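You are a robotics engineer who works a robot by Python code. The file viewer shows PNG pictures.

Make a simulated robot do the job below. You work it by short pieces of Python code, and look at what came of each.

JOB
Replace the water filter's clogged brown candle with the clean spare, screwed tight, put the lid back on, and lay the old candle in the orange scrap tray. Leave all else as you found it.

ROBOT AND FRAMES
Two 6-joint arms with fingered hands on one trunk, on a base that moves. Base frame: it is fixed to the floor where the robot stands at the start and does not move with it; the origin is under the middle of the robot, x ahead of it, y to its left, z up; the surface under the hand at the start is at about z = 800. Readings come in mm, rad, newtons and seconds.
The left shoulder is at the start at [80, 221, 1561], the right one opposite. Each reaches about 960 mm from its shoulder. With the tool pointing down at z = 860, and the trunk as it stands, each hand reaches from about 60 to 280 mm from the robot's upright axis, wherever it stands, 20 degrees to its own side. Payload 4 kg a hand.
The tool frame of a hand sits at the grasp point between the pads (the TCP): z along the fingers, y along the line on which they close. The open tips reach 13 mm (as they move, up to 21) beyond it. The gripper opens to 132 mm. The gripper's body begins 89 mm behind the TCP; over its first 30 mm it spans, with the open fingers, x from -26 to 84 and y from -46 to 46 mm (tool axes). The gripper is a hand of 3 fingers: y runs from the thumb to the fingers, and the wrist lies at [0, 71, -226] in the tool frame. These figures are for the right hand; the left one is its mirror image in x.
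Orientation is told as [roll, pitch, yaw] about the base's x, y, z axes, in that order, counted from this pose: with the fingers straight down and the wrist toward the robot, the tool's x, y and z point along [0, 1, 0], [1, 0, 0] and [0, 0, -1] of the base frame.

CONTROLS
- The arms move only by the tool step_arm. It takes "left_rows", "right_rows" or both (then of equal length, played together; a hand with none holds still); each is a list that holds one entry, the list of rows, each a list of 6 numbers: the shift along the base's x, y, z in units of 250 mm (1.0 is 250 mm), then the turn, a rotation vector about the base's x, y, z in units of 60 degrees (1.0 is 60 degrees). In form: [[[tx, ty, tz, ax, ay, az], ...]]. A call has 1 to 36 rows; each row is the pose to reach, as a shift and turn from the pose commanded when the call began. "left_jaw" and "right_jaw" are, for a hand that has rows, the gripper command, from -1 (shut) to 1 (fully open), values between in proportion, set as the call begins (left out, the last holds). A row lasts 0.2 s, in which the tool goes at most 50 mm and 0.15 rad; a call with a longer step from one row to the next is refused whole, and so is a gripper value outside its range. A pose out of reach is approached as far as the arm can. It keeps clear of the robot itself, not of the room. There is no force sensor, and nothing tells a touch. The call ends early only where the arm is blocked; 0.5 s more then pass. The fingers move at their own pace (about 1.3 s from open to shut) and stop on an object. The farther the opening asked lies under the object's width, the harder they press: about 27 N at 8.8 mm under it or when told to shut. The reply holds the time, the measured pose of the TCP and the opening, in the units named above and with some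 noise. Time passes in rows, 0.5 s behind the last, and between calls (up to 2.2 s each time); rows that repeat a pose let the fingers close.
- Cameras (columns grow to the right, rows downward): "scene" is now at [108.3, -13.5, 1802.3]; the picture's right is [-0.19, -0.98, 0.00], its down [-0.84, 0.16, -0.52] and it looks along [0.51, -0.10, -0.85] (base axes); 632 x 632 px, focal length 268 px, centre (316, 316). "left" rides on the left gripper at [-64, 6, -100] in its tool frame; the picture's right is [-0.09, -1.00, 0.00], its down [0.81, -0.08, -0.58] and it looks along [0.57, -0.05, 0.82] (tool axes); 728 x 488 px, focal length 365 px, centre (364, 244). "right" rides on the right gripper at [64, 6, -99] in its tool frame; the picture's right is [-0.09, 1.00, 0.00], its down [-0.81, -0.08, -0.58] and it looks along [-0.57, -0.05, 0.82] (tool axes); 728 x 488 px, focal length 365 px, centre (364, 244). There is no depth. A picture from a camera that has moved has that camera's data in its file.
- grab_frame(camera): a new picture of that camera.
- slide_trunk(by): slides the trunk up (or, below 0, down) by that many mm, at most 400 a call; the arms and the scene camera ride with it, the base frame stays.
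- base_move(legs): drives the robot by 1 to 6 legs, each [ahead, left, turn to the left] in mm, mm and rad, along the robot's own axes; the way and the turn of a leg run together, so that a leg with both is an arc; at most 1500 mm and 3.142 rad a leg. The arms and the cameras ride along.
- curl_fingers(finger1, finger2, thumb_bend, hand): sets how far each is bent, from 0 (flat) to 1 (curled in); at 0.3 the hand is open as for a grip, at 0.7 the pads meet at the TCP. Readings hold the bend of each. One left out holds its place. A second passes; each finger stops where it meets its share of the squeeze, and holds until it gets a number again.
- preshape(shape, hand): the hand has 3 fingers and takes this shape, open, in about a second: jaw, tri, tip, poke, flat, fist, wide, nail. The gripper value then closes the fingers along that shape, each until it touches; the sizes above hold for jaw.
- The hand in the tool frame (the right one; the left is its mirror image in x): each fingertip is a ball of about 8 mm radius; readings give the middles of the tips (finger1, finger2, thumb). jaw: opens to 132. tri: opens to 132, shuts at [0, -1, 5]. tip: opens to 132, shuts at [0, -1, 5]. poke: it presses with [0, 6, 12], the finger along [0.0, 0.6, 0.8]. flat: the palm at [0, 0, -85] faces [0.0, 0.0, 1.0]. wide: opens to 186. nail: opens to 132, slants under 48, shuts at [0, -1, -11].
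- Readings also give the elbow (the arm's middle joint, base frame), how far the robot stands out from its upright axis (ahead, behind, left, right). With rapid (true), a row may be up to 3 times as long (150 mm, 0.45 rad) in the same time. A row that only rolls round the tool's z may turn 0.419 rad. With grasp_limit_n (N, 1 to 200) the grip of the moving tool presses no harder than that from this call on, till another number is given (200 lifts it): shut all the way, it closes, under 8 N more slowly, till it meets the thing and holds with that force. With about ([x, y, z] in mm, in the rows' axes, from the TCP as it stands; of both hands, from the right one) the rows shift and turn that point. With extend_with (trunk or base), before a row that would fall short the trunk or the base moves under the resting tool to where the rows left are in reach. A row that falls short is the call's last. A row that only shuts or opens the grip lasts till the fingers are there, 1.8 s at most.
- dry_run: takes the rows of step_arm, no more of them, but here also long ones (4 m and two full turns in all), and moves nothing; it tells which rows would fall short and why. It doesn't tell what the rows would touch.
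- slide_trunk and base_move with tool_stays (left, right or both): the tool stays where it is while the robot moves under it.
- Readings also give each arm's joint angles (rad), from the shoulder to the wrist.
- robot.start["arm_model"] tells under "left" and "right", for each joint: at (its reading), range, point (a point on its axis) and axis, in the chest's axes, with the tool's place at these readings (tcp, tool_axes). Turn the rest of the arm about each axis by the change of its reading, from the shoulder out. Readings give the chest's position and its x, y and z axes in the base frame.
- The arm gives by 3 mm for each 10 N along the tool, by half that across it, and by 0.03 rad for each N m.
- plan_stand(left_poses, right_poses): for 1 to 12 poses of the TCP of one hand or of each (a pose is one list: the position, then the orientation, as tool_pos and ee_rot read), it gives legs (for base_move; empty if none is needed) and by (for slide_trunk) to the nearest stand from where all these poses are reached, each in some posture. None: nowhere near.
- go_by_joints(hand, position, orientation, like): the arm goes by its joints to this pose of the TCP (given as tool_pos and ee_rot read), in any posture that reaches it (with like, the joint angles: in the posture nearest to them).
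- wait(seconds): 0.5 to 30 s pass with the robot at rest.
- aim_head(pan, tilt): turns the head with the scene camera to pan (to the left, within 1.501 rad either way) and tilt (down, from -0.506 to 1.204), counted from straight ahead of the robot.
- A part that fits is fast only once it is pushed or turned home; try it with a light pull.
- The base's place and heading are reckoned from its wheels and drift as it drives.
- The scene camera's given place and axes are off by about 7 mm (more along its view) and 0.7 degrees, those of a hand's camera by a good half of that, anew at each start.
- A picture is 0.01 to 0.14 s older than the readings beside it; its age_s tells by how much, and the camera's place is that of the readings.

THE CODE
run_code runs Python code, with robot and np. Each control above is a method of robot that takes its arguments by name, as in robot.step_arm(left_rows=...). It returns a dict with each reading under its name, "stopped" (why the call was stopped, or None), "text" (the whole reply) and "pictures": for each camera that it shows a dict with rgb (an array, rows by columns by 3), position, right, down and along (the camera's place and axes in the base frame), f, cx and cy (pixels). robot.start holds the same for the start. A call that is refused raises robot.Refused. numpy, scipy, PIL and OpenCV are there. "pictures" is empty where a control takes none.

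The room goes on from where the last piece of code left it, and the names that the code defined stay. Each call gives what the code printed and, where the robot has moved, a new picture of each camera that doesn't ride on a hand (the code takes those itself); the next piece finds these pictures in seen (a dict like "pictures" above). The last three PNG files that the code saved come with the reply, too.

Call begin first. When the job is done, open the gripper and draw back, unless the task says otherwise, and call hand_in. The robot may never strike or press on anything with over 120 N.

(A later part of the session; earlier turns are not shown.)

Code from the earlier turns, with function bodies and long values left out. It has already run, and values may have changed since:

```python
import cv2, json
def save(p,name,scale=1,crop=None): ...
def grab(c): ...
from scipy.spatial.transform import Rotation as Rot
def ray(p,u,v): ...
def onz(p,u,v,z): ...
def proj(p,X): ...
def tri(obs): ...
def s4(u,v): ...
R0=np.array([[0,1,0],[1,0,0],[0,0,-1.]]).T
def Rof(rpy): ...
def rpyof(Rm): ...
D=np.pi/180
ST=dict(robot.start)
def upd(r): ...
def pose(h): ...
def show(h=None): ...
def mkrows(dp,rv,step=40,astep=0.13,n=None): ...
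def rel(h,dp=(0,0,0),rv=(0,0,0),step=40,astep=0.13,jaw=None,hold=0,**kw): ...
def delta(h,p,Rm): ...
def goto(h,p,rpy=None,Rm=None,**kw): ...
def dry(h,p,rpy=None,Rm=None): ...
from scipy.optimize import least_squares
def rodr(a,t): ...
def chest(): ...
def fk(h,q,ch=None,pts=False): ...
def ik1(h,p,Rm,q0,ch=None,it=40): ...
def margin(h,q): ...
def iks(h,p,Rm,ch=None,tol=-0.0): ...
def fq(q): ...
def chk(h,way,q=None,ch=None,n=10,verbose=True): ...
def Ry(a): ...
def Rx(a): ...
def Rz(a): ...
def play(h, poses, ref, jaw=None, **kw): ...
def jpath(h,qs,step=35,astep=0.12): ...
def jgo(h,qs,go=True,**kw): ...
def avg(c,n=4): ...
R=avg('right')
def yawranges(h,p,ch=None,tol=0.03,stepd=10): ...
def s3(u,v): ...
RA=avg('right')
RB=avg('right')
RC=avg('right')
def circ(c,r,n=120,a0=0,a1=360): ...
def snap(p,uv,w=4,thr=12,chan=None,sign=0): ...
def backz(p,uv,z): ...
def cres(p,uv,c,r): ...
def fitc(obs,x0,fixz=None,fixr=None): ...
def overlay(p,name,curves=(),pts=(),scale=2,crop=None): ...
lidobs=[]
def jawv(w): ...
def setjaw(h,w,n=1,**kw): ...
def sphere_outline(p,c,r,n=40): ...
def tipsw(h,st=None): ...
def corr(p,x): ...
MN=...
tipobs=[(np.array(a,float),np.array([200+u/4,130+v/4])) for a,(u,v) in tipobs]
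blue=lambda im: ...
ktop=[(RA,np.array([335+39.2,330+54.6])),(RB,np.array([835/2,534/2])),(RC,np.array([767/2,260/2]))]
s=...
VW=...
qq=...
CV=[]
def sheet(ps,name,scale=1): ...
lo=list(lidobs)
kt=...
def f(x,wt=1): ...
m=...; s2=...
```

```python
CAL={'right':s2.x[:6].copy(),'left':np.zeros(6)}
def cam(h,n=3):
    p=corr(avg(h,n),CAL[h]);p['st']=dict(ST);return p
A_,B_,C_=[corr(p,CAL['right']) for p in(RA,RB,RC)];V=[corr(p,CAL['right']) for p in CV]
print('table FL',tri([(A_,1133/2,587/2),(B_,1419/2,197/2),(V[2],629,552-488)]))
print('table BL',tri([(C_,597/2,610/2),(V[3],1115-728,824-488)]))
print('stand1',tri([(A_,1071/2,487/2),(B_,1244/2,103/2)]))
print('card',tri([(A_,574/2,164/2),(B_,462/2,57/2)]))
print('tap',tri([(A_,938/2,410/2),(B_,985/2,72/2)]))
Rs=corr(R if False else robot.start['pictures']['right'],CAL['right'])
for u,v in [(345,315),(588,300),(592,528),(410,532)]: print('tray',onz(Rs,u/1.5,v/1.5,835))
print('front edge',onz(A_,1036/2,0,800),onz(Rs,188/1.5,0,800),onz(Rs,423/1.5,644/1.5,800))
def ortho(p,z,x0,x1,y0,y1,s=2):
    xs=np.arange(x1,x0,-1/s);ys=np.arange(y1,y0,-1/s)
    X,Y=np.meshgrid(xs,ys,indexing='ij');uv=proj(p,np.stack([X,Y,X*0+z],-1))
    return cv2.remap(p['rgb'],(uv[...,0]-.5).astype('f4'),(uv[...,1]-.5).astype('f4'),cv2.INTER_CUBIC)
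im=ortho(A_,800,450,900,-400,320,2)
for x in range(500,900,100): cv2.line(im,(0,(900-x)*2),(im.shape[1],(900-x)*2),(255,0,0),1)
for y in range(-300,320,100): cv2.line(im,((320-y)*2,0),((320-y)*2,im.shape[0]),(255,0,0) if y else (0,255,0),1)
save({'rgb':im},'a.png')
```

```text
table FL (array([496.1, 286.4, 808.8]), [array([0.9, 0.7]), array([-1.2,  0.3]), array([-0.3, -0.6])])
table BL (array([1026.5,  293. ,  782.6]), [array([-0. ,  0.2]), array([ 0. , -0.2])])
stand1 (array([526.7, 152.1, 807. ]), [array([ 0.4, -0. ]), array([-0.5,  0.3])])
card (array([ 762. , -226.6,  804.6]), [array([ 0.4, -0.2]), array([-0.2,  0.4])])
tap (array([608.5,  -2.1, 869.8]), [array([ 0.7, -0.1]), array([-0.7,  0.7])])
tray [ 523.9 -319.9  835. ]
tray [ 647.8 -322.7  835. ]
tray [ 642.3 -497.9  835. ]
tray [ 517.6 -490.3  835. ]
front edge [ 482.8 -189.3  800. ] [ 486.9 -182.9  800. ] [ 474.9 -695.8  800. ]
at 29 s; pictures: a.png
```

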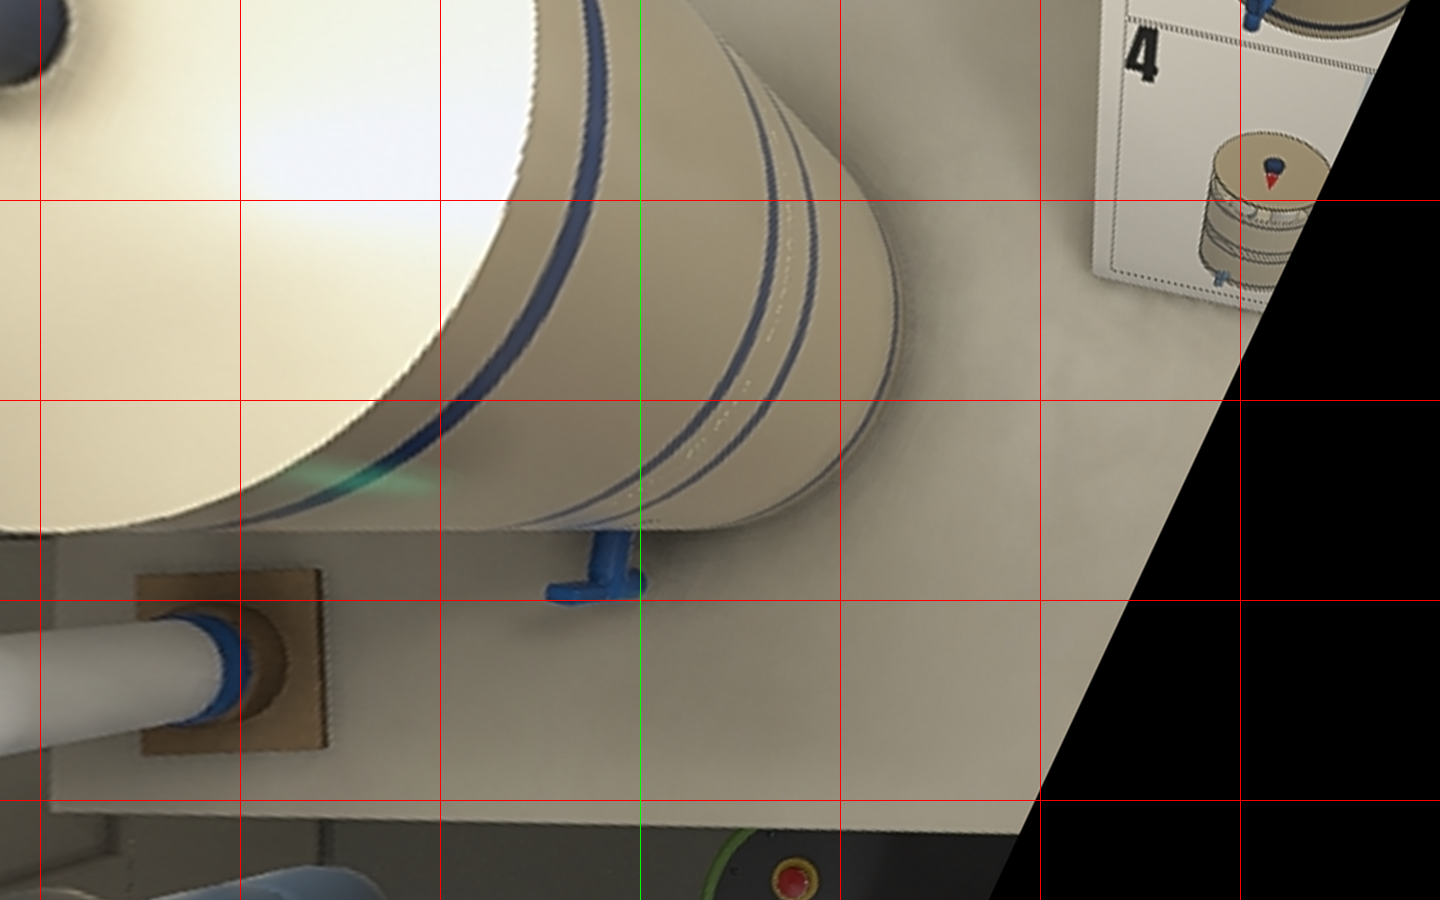

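```python
CMD={h:pose(h) for h in('left','right')}
LOG=[]
def err(h):
    p,Rm=pose(h);return p-CMD[h][0],Rot.from_matrix(Rm@CMD[h][1].T).as_rotvec()/D
def mv(h,p=None,Rm=None,yaw=None,dp=None,quiet=False,check=True,**kw):
    p0,Rc=CMD[h]
    p=p0.copy() if p is None else np.array(p,float)
    if dp is not None: p=p+np.array(dp,float)
    if yaw is not None: Rm=Rz(yaw)@R0
    if Rm is None: Rm=Rc
    if check:
        q,w=chk(h,[(p,Rm)],verbose=False)
        if w<-0.005: raise Exception('limit %.2f %s'%(w,fq(q)))
    r=rel(h,p-p0,Rot.from_matrix(Rm@Rc.T).as_rotvec(),**kw)
    CMD[h]=(p,Rm)
    e=err(h);LOG.append((h,p,Rm,dict(ST)))
    if not quiet: print(h,'cmd',p,'err',e[0],e[1],'w',ST[h+'_width'],fq(ST[h+'_joint angles']))
    if r['stopped']:
        CMD[h]=pose(h);raise Exception('stopped')
    return r
FC=np.array([740.5,-28.5])
chk('right',[([740.5,-28.5,1150],Rz(160)@R0),([740.5,-28.5,1105],Rz(160)@R0),([740.5,-28.5,1150],Rz(160)@R0),([578,-195,1150],Rz(160)@R0),([578,-195,825],Rz(160)@R0)])
mv('right',[742,-29,1145],yaw=160,jaw=jawv(70),hold=2)
p=cam('right');PK=p
overlay(p,'a.png',[circ([*FC,1084],105),circ([*FC,1108],18,40)]+[sphere_outline(p,t,8) for t in tipsw('right')])
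```

```text
[ 740.  -28. 1150.] True [-0.42  0.49  1.57 -0.46 -1.52 -2.48] min margin 0.44 j5
[ 740.  -28. 1105.] True [-0.42  0.45  1.50 -0.47 -1.42 -2.43] min margin 0.49 j5
[ 740.  -28. 1150.] True [-0.42  0.49  1.57 -0.46 -1.52 -2.48] min margin 0.48 j5
[ 578. -195. 1150.] True [-0.15 -0.00  2.27 -0.31 -1.63 -2.76] min margin 0.24 j6
[ 578. -195.  825.] True [-0.15 -0.08  1.36 -0.49 -0.71 -2.35] min margin 0.27 j6
right cmd [ 742.  -29. 1145.] err [1.3 0.7 0.6] [-0.1  0.2 -0.3] w 62.1 [-0.43  0.48  1.58 -0.47 -1.52 -2.47]
at 31 s; pictures: scene, a.png
```

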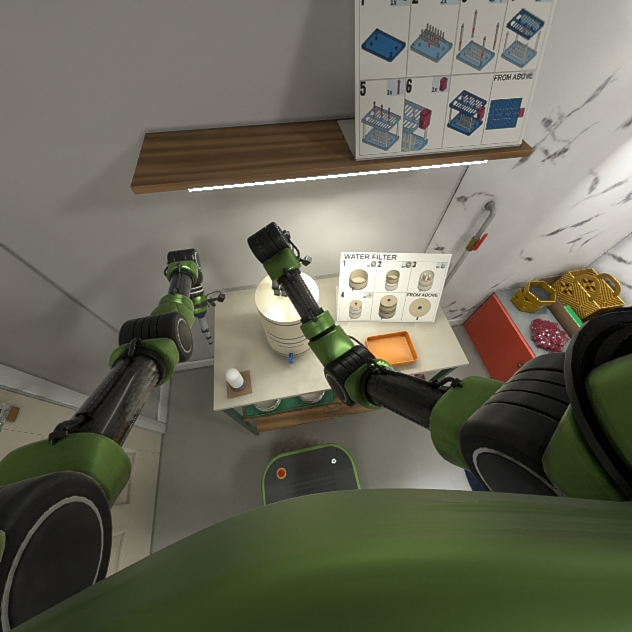

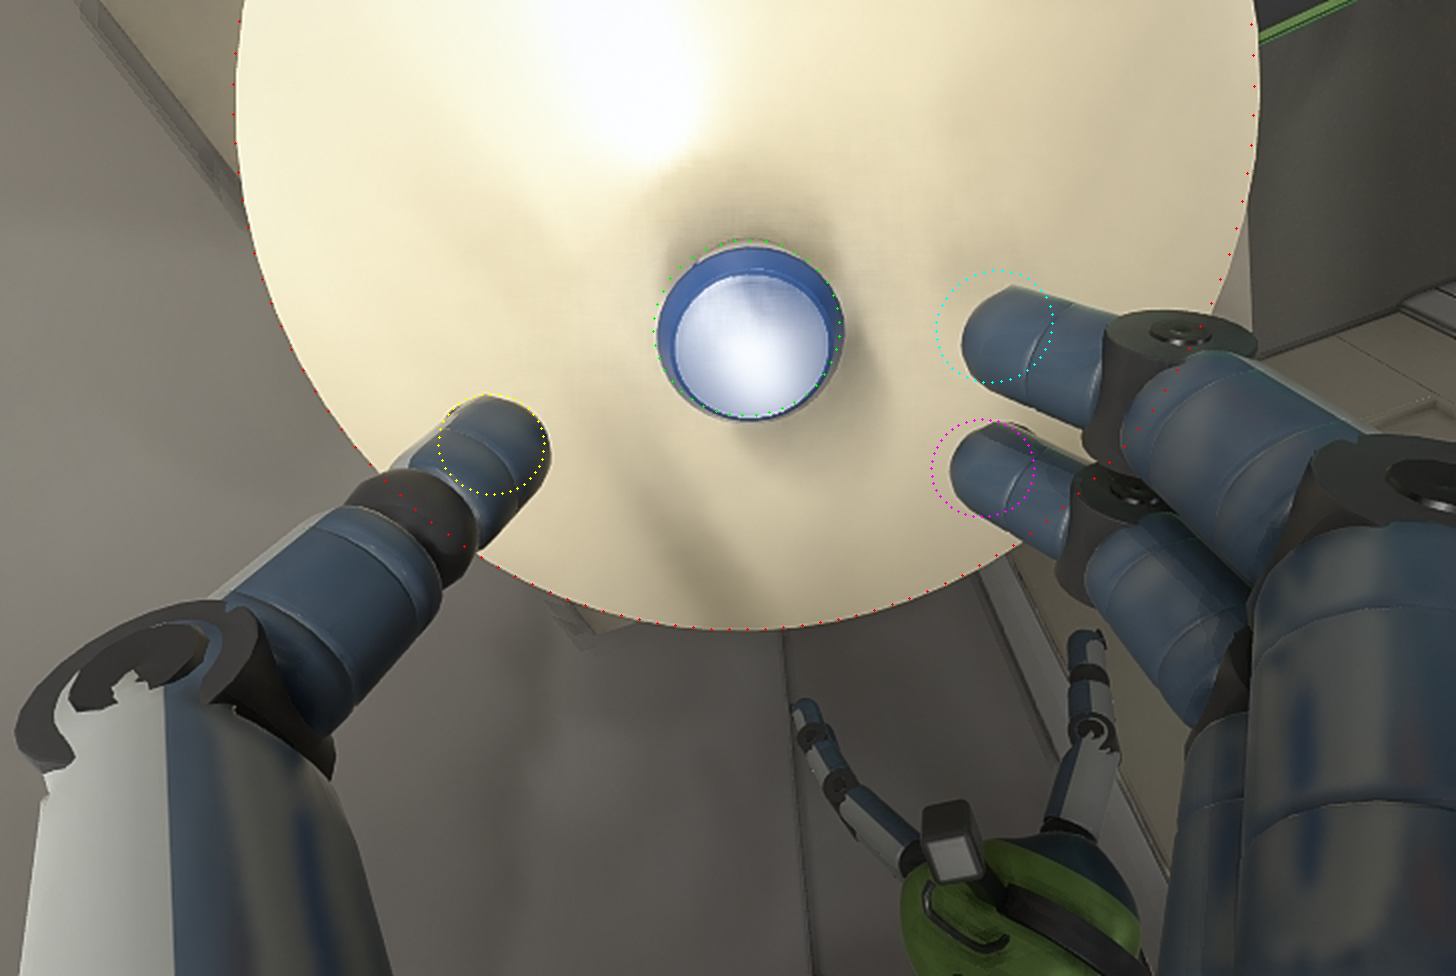

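```python
def toolcam(p,h='right'):
    # camera in the tool frame (calibrated) carrying this picture
    q=corr(MN[h],CAL[h]);q['rgb']=p['rgb'];return q
mv('right',[741,-29,1106],step=15,hold=1)
p=cam('right');PK2=p;pt=toolcam(p)
u=snap(p,proj(p,circ([*FC,1084],105)),5,thr=20)
print('lid world',fitc([(p,u)],[*FC,1084,105],fixr=105))
print('lid tool',fitc([(pt,u)],[0,0,22,105],fixr=105))
print(ST['right_fingertips'])
overlay(p,'a.png',[circ([*FC,1084],105),circ([*FC,1108],18,40)],[u])
```

```text
right cmd [ 741.  -29. 1106.] err [0.6 1.3 0.5] [-0.1  0.2 -0.3] w 69.1 [-0.43  0.44  1.52 -0.47 -1.44 -2.43]
lid world (array([ 739.9,  -29. , 1084.1,  105. ]), np.float64(0.10690272822176825))
lid tool (array([  0.5,   1.6,  22.2, 105. ]), np.float64(0.08812228344333761))
[[11.8, 43.5, 4.5], [-12.2, 43.1, 5.0], [-0.1, -44.0, 4.5]]
at 32 s; pictures: scene, a.png
```

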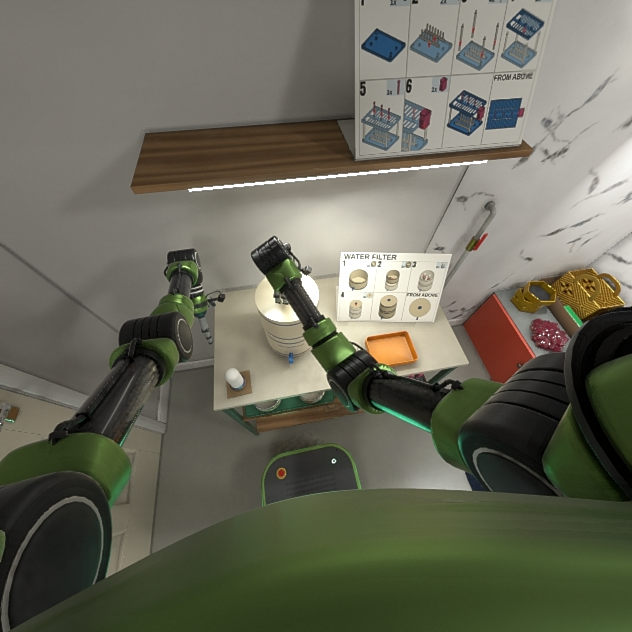

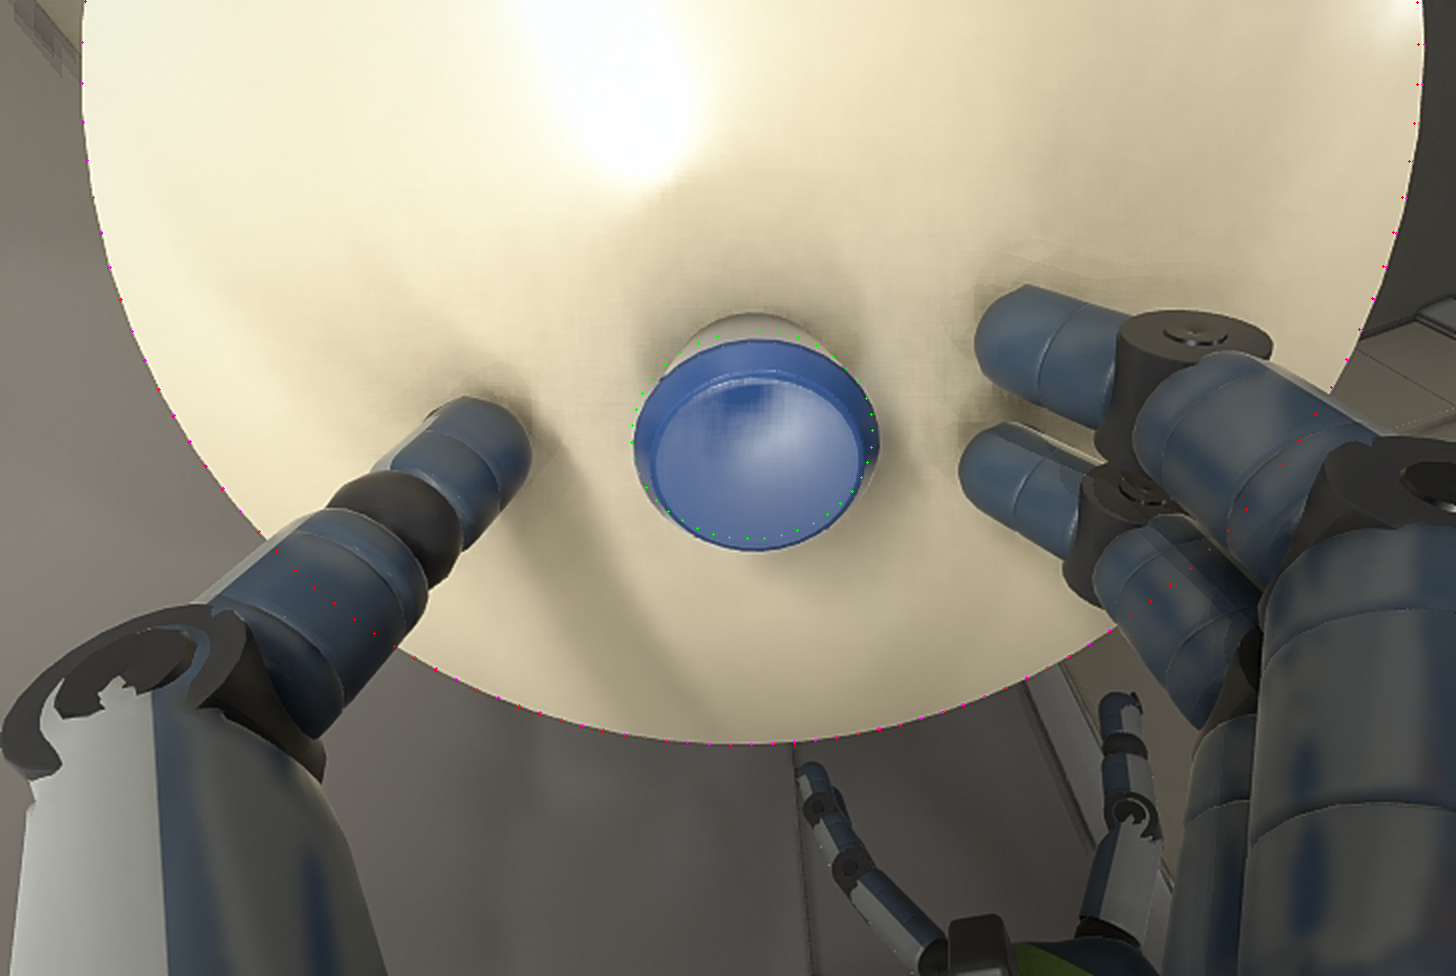

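```python
def lidtool(p,x0=(0.5,1.6,22.2),w=6):
    pt=toolcam(p);x=np.r_[x0,105.]
    for ww in(w,3):
        u=snap(pt,proj(pt,circ(x[:3],105,240)),ww,thr=20);x,e=fitc([(pt,u)],x,fixr=105)
    return x,e,len(u)
setjaw('right',0);print(ST['right_width'],ST['right_fingertips'],err('right'))
p=cam('right');PK3=p;print(lidtool(p));LIDGRASP=(CMD['right'],dict(ST))
mv('right',dp=[0,0,15],step=4,hold=1)
p=cam('right');print(lidtool(p),ST['right_fingertips']);save(p,'a.png',1.5)
save(avg('scene'),'b.png',5,(220,230,380,390))
```

```text
24.9 [[11.4, 20.9, 4.1], [-11.8, 18.2, 4.3], [-0.5, -19.9, 3.4]] (array([ 1.6,  1.2, -1.8]), array([-0.1,  0.2, -0.3]))
(array([  0.8,   2.2,  21.2, 105. ]), np.float64(0.23735478676185637), 122)
right cmd [ 741.  -29. 1121.] err [1.  1.  0.4] [-0.   0.1 -0.3] w 24.9 [-0.43  0.45  1.55 -0.47 -1.48 -2.44]
(array([  0.3,   1.2,  21.3, 105. ]), np.float64(0.27047442262101723), 122) [[11.4, 20.9, 4.1], [-11.8, 18.2, 4.3], [-0.5, -19.9, 3.4]]
at 37 s; pictures: scene, a.png, b.png
```

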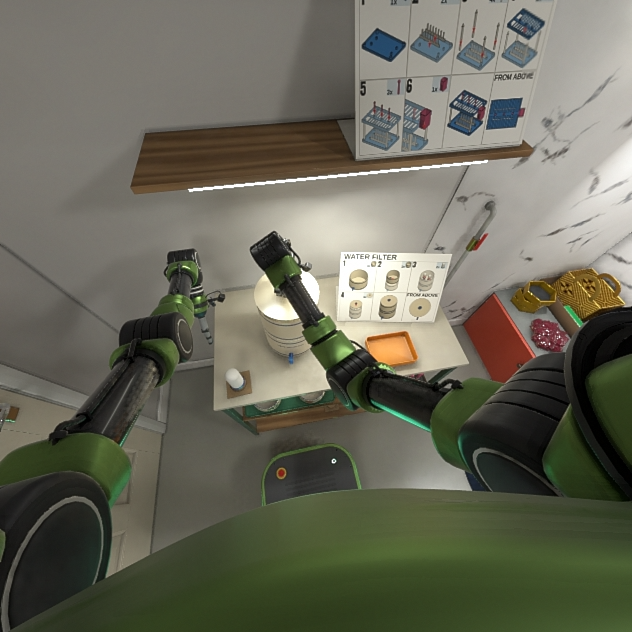

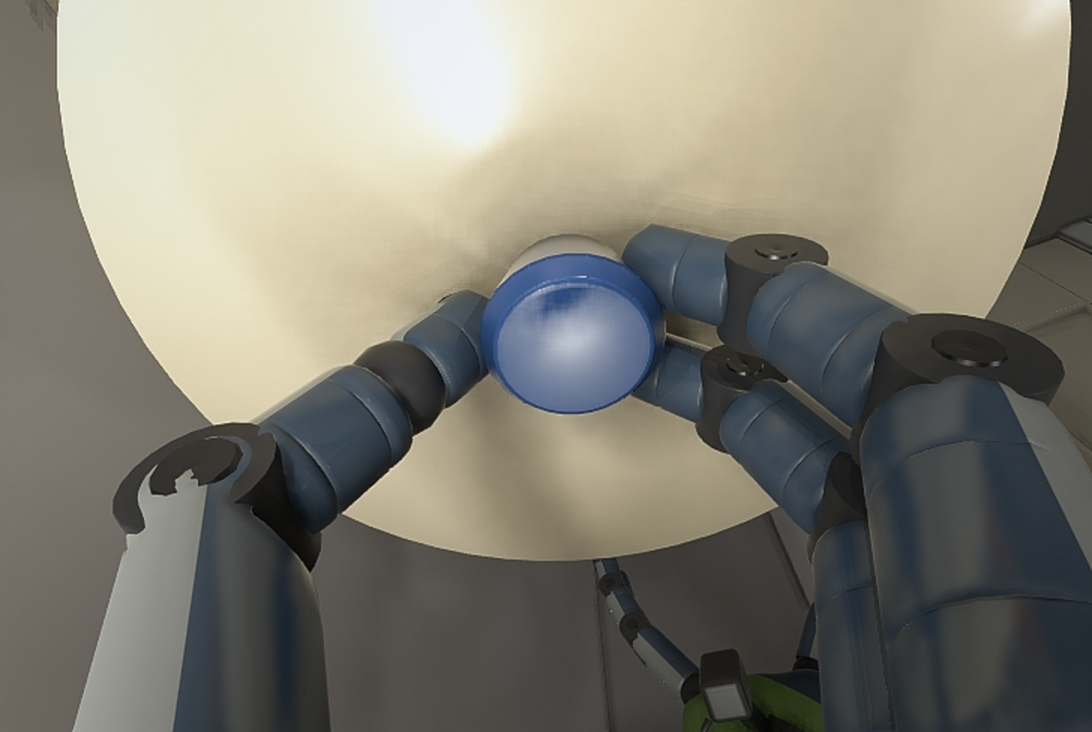

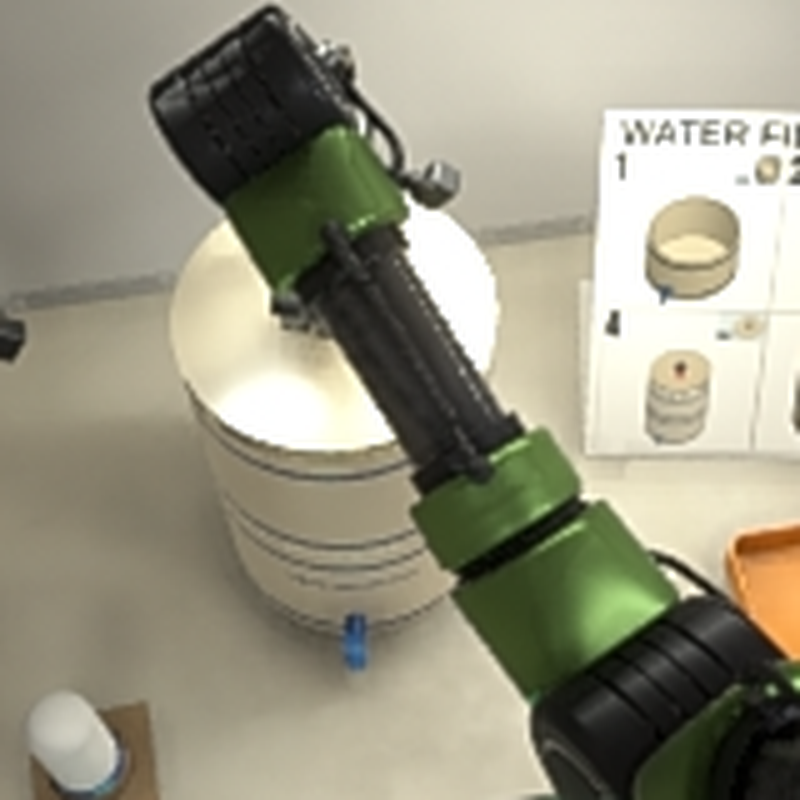

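```python
mv('right',[741,-29,1150],step=10)
mv('right',[578,-195,1150],step=25)
mv('right',[578,-195,900],step=25)
print(lidtool(cam('right')))
# left viewing pose
tgt=([600,230,1120],Rx(-10)@Rz(-150)@R0)
qs=iks('left',*tgt);print([fq(q) for q in qs])
for q in qs:
    if q[5]<0: qL=q
qm=np.array(ST['left_joint angles']);
qmid=np.array([0.1,0.45,0,1.55,0.3,-1.7,0.3])
print(fk('left',qmid)[0])
jgo('left',[qmid,qL],go=False)
save(avg('scene'),'b.png',4,(200,230,440,430))
```

```text
right cmd [ 741.  -29. 1150.] err [1.4 0.6 0.2] [-0.   0.1 -0.3] w 24.9 [-0.43  0.48  1.60 -0.47 -1.54 -2.48]
right cmd [ 578. -195. 1150.] err [1.4 1.  0.5] [-0.   0.1 -0.3] w 24.9 [-0.16 -0.01  2.28 -0.32 -1.63 -2.75]
right cmd [ 578. -195.  900.] err [-0.3 -0.1  1.2] [ 0.   0.2 -0.3] w 25.1 [-0.16 -0.15  1.67 -0.41 -0.92 -2.48]
(array([ -0. ,   1.4,  21.2, 105. ]), np.float64(0.23865352882139182), 121)
['[ 0.04  0.01  2.16 -0.16 -1.56 -2.65]']
[ 864.   245.2 1168. ]
[764. 247. 993.] [-0. -5.  2.]
[ 800.  247. 1010.] [ -2. -15.   7.]
[ 829.  246. 1037.] [ -6. -25.  12.]
[ 850.  246. 1073.] [-11. -34.  19.]
[ 862.  246. 1117.] [-20. -42.  28.]
[ 864.  245. 1168.] [-31. -48.  40.]
[ 859.  230. 1174.] [-27. -55.  26.]
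[ 850.  214. 1178.] [-18. -61.   7.]
[ 836.  199. 1180.] [ -3. -64. -18.]
[ 818.  184. 1179.] [ 13. -63. -44.]
[ 797.  172. 1175.] [ 26. -59. -66.]
[ 774.  164. 1169.] [ 33. -52. -83.]
[ 749.  159. 1161.] [ 36. -45. -96.]
[ 722.  159. 1152.] [  36.  -37. -106.]
[ 695.  164. 1142.] [  33.  -29. -116.]
[ 669.  174. 1133.] [  29.  -21. -124.]
[ 644.  189. 1126.] [  23.  -15. -133.]
[ 621.  208. 1121.] [  17.   -9. -141.]
[ 600.  230. 1120.] [   9.   -5. -150.]
[ 600.  230. 1120.] [   9.   -5. -150.]
at 44 s; pictures: scene, b.png
```

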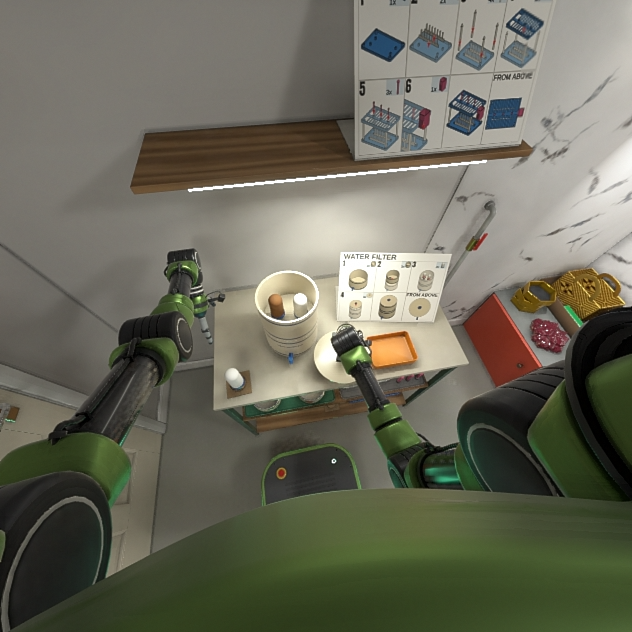

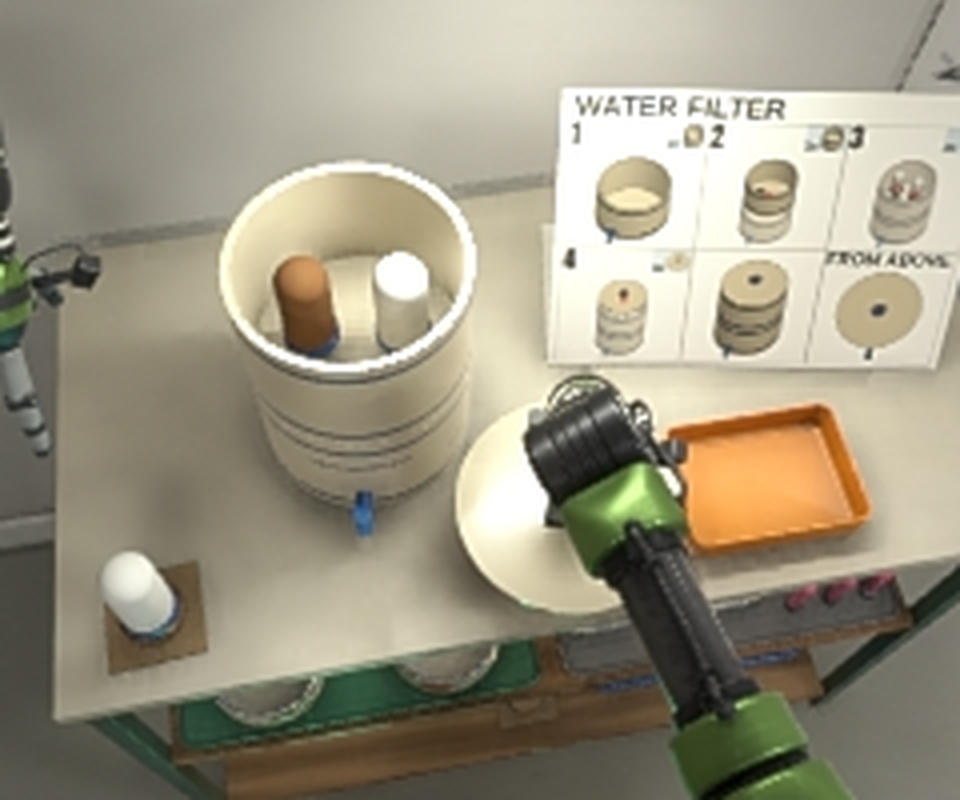

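```python
def jshow(h,qs,n=6):
    q0=np.array(ST[h+'_joint angles'],float)
    for q1 in qs:
        for i in range(1,n+1):
            X,RR,P,A=fk(h,q0+(np.array(q1)-q0)*i/n,pts=True)
            print('tcp',np.round(X),'tips',np.round(X+RR@[0,80,10]),np.round(X+RR@[0,-80,10]),'wrist',np.round(P[4]),'elb',np.round(P[2]))
        q0=np.array(q1)
qmid=np.array([0.33,0.2,0,1.6,0.0,-1.65,-0.5]);qmid2=np.array([0.3,0.05,0,2.0,-0.1,-1.56,-2.0])
jshow('left',[qmid,qmid2,qL],4)
```

```text
tcp [763. 278. 974.] tips [844. 275. 981.] [687. 279. 947.] wrist [ 785.  289. 1209.] elb [ 453.  250. 1291.]
tcp [770. 308. 978.] tips [ 847.  303. 1002.] [701. 311. 936.] wrist [ 741.  324. 1212.] elb [ 406.  261. 1254.]
tcp [ 763.  337. 1000.] tips [ 832.  329. 1040.] [705. 344. 944.] wrist [ 686.  350. 1223.] elb [ 353.  263. 1224.]
tcp [ 741.  362. 1039.] tips [ 801.  348. 1091.] [696. 374. 973.] wrist [ 622.  367. 1243.] elb [ 298.  256. 1202.]
tcp [ 730.  331. 1060.] tips [ 777.  291. 1111.] [696. 366. 995.] wrist [ 607.  358. 1260.] elb [ 286.  251. 1198.]
tcp [ 706.  308. 1076.] tips [ 734.  247. 1121.] [ 690.  361. 1017.] wrist [ 590.  349. 1278.] elb [ 273.  246. 1195.]
tcp [ 675.  295. 1087.] tips [ 679.  222. 1121.] [ 680.  359. 1038.] wrist [ 573.  341. 1295.] elb [ 260.  242. 1192.]
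tcp [ 641.  295. 1097.] tips [ 619.  220. 1116.] [ 668.  362. 1060.] wrist [ 553.  332. 1313.] elb [ 247.  237. 1189.]
tcp [ 630.  274. 1101.] tips [ 594.  203. 1115.] [ 670.  337. 1070.] wrist [ 553.  306. 1322.] elb [ 244.  233. 1189.]
tcp [ 619.  256. 1107.] tips [ 571.  192. 1114.] [ 671.  313. 1081.] wrist [ 550.  282. 1331.] elb [ 241.  229. 1188.]
tcp [ 609.  242. 1113.] tips [ 549.  188. 1114.] [ 670.  290. 1092.] wrist [ 545.  258. 1340.] elb [ 238.  225. 1188.]
tcp [ 600.  230. 1120.] tips [ 531.  189. 1117.] [ 669.  268. 1103.] wrist [ 539.  234. 1348.] elb [ 235.  222. 1187.]
at 44 s; pictures: none, as the robot has not moved
```

```python
jgo('left',[qmid,qmid2,qL]);show();CMD['left']=pose('left')
LA=avg('left');save(LA,'a.png',2)
```

```text
left pos [ 600.9  231.2 1117.7] rpy [   8.7   -5.2 -150.5] w 131.7 q [0.04, 0.01, 0.0, 2.16, -0.16, -1.56, -2.65] t 51.7
right pos [ 576.8 -194.6  900.2] rpy [ -0.1  -0.1 159.7] w 25.2 q [-0.16, -0.15, 0.0, 1.67, -0.41, -0.92, -2.48] t 51.7
at 52 s; pictures: scene, a.png
```

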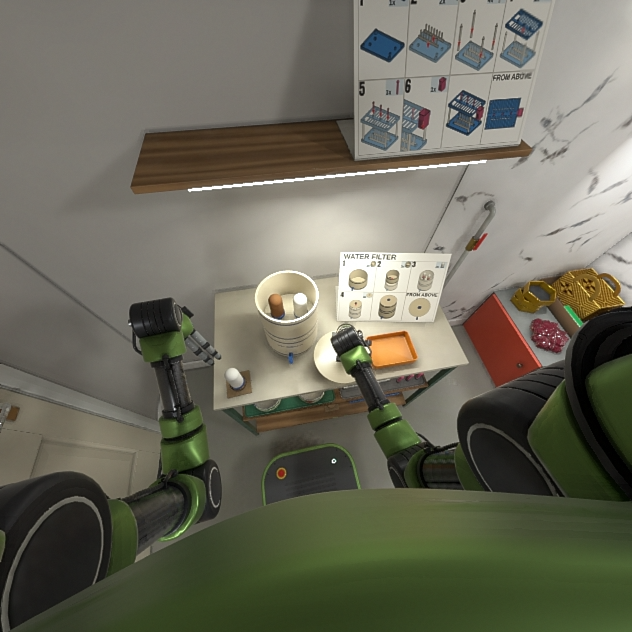

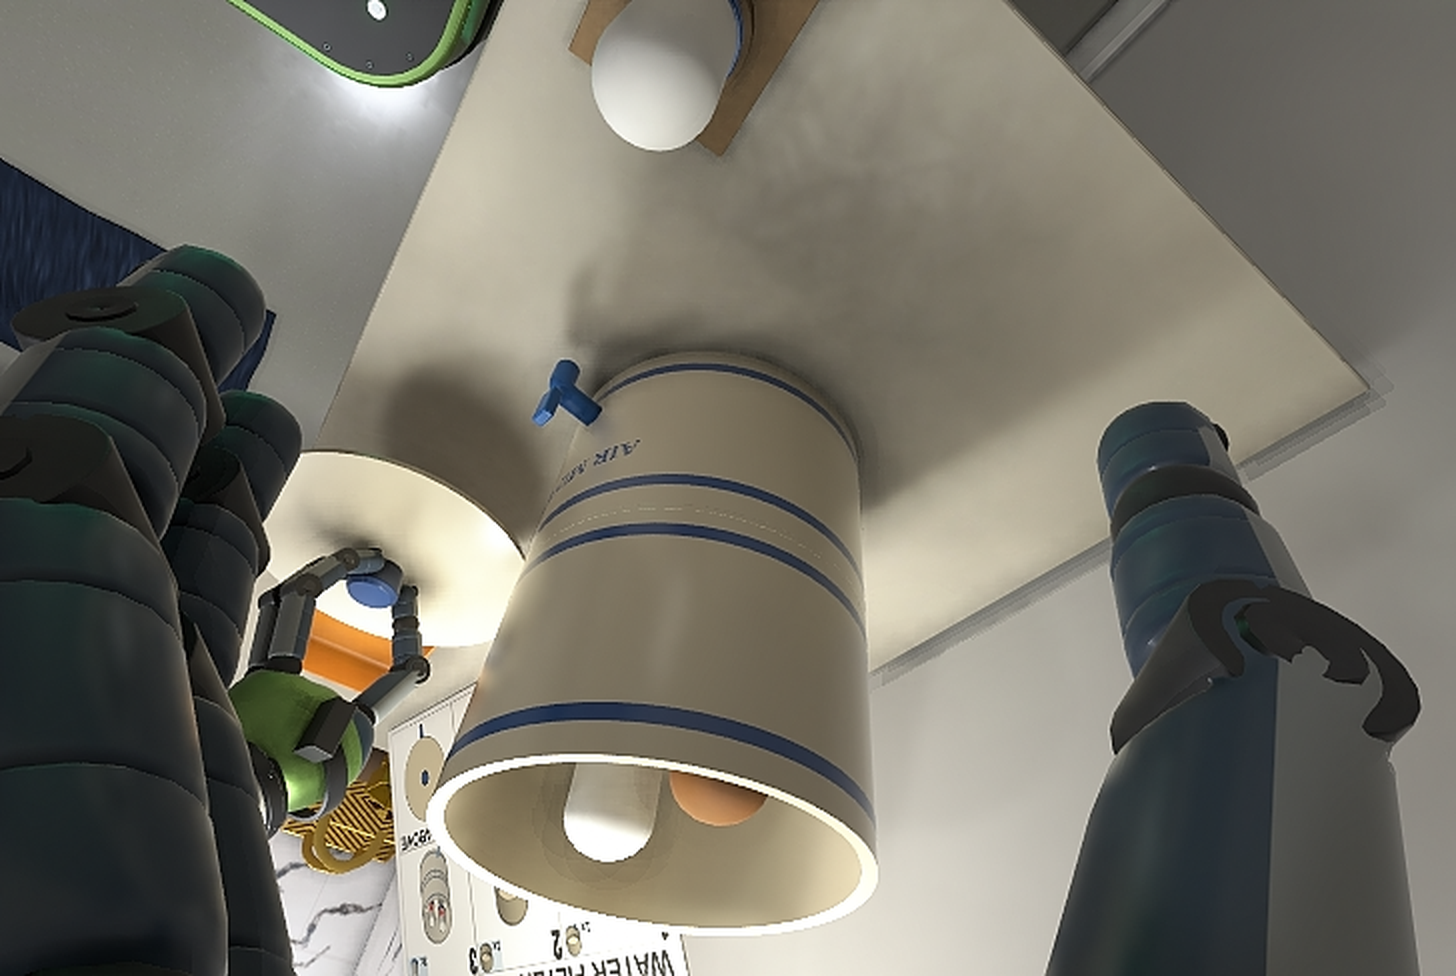

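```python
mv('right',[578,-195,850],step=15,hold=1)
for z in range(847,820,-3):
    mv('right',[578,-195,z],quiet=True)
    p=cam('right',1);x,e,n=lidtool(p,(0,1.4,21.2))
    ez=err('right')[0][2];print(z,'ez %.1f'%ez,'cam z %.1f'%(p['position'][2]-z),x,round(e,2),ST['right_width'])
    if ez>2.6 or x[2]<20.2: break
save(avg('left'),'a.png',4,(100,170,330,380));save(p,'b.png',1.5)
```

```text
right cmd [ 578. -195.  850.] err [ 0.1 -0.9 -1.3] [ 0.   0.2 -0.3] w 25.1 [-0.16 -0.12  1.48 -0.46 -0.78 -2.40]
847 ez -1.4 cam z 94.4 [  0.2   2.5  21.2 105. ] 0.21 25.1
844 ez -1.4 cam z 94.6 [  0.2   2.5  21.2 105. ] 0.23 25.1
841 ez -1.0 cam z 96.6 [  0.2   2.5  21.2 105. ] 0.23 25.1
838 ez -0.2 cam z 95.2 [  0.2   2.5  21.1 105. ] 0.21 25.1
835 ez 0.1 cam z 94.9 [  0.2   2.5  21.1 105. ] 0.23 25.1
832 ez 0.1 cam z 95.9 [  0.3   2.5  21.1 105. ] 0.24 25.1
829 ez 0.1 cam z 97.7 [  1.1   2.2  21.2 105. ] 0.1 25.1
826 ez 2.9 cam z 98.8 [  1.2   2.5  21.1 105. ] 0.16 25.2
at 57 s; pictures: scene, a.png, b.png
```

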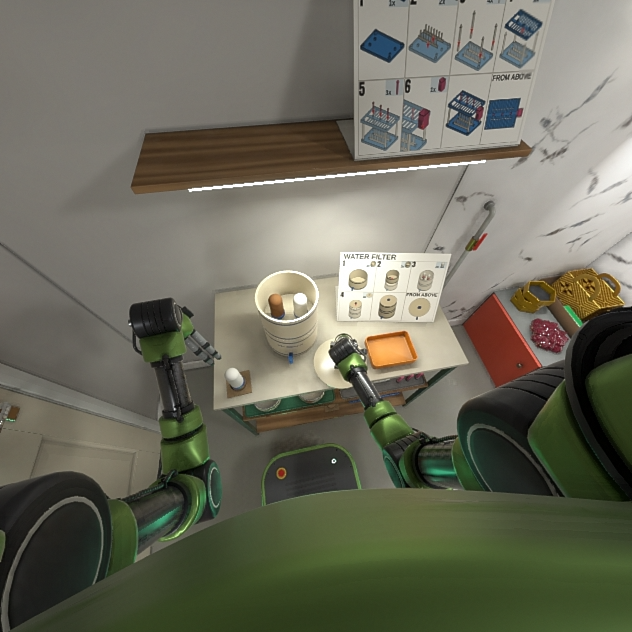

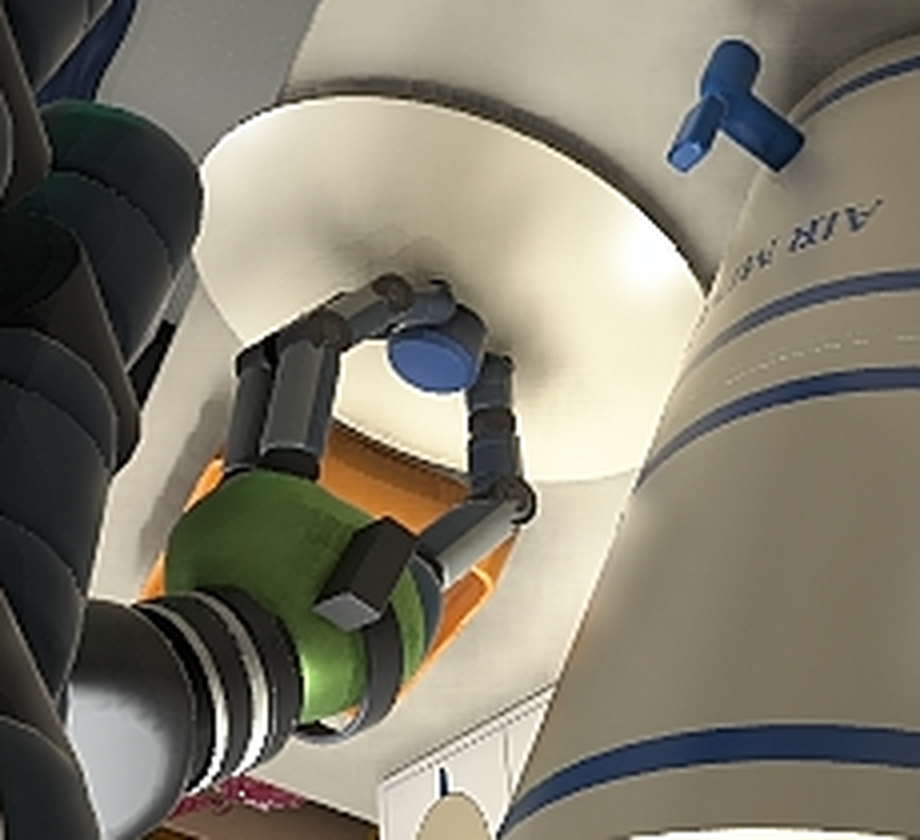

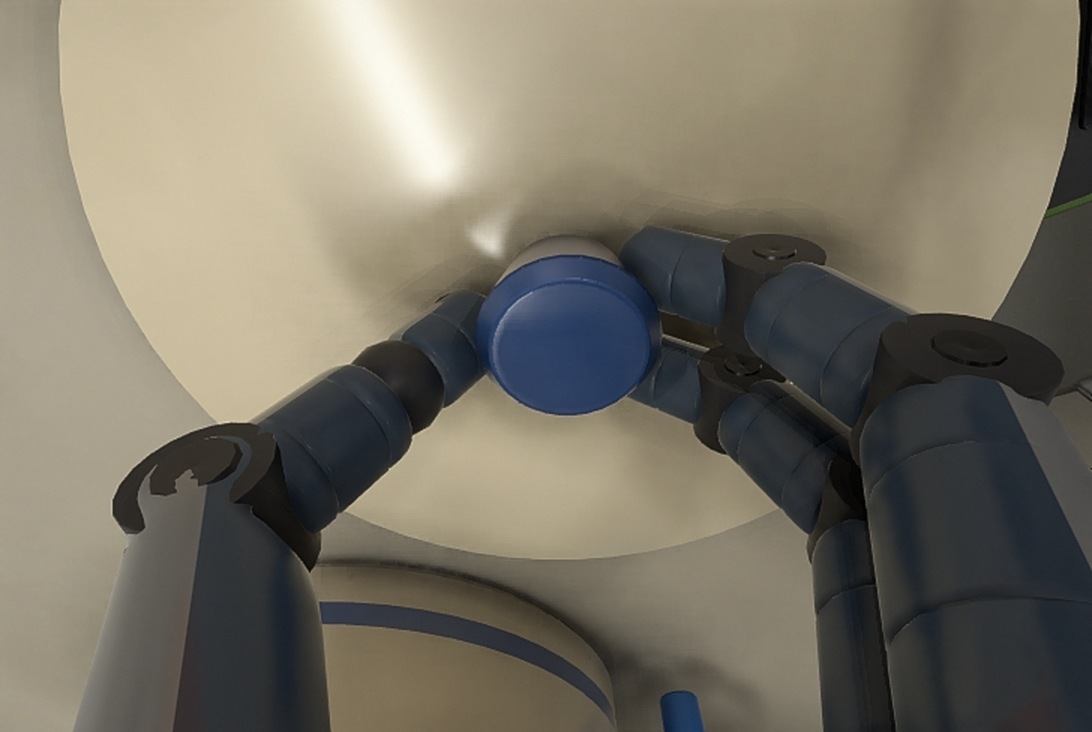

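```python
mv('right',[578,-195,829])
setjaw('right',70,3);print(ST['right_width'])
p=cam('right');print(lidtool(p,(0.5,2,21)))
mv('right',[578,-195,900],step=20,hold=1)
p=cam('right');u=snap(p,proj(p,circ([577,-195,808],105)),6,thr=15);print(fitc([(p,u)],[577,-195,808,105],fixr=105));save(p,'a.png',1.5)
mv('right',[600,-195,1160])
mv('right',[720,-30,1160],jaw=1,hold=2)
RD=cam('right');save(RD,'b.png',2)
```

```text
right cmd [ 578. -195.  829.] err [-0.5  1.1  1.3] [-0.2 -0.2 -0.3] w 25.2 [-0.16 -0.10  1.40 -0.50 -0.73 -2.35]
72.0
(array([  1.6,   1.8,  21.6, 105. ]), np.float64(0.23174006104358846), 116)
right cmd [ 578. -195.  900.] err [-0.1  0.6  0.7] [-0.1  0.1 -0.3] w 70.8 [-0.16 -0.14  1.66 -0.41 -0.92 -2.48]
(array([ 574.9, -194.4,  809.2,  105. ]), np.float64(0.11966802718705248))
right cmd [ 600. -195. 1160.] err [-0.4 -0.6 -0.3] [-0.1 -0.  -0.3] w 70.8 [-0.15  0.06  2.23 -0.31 -1.65 -2.77]
right cmd [ 720.  -30. 1160.] err [ 2.2  1.5 -2.2] [-0.1 -0.  -0.3] w 131.7 [-0.44  0.45  1.67 -0.48 -1.58 -2.49]
at 66 s; pictures: scene, a.png, b.png
```

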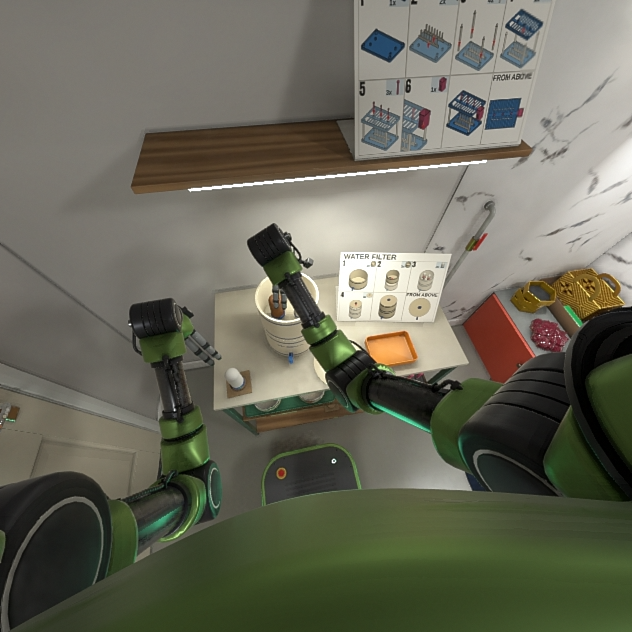

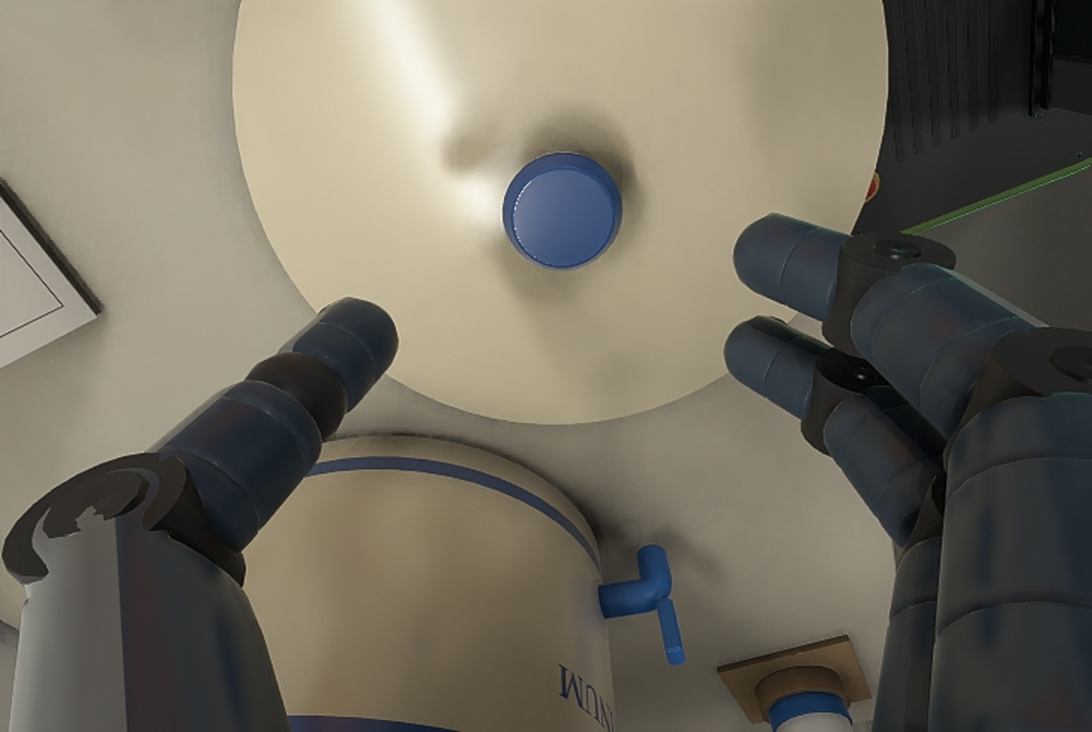

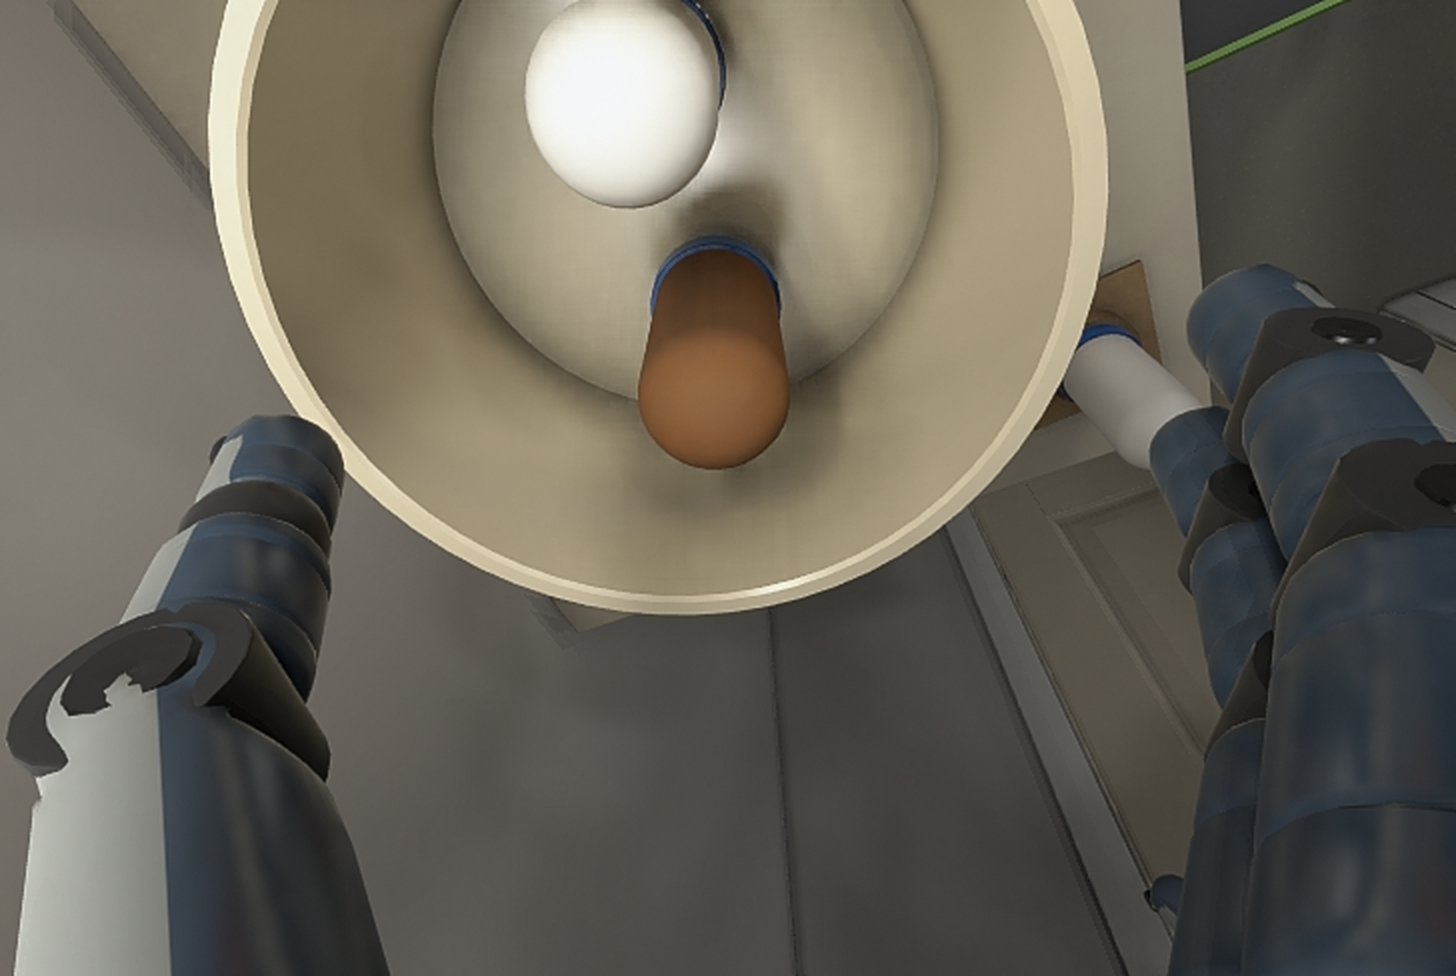

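```python
mv('right',[700,-80,1170],yaw=160,hold=2);RE=cam('right')
mv('right',[725,-10,1140],yaw=110,hold=2);RF=cam('right')
mv('right',[735,20,1130],yaw=150,hold=2);RG=cam('right')
sheet([RD,RE,RF,RG],'a.png')
```

```text
right cmd [ 700.  -80. 1170.] err [0.4 1.9 0.4] [-0.1 -0.  -0.3] w 131.7 [-0.36  0.37  1.83 -0.44 -1.63 -2.58]
right cmd [ 725.  -10. 1140.] err [-0.2  1.1 -0.2] [ 0.   0.1 -0.5] w 131.7 [-0.50  0.61  1.34 -0.76 -1.96 -1.71]
right cmd [ 735.   20. 1130.] err [0.5 0.2 0. ] [ 0.1  0.2 -0.3] w 131.7 [-0.52  0.53  1.44 -0.59 -1.58 -2.22]
at 72 s; pictures: scene, a.png
```

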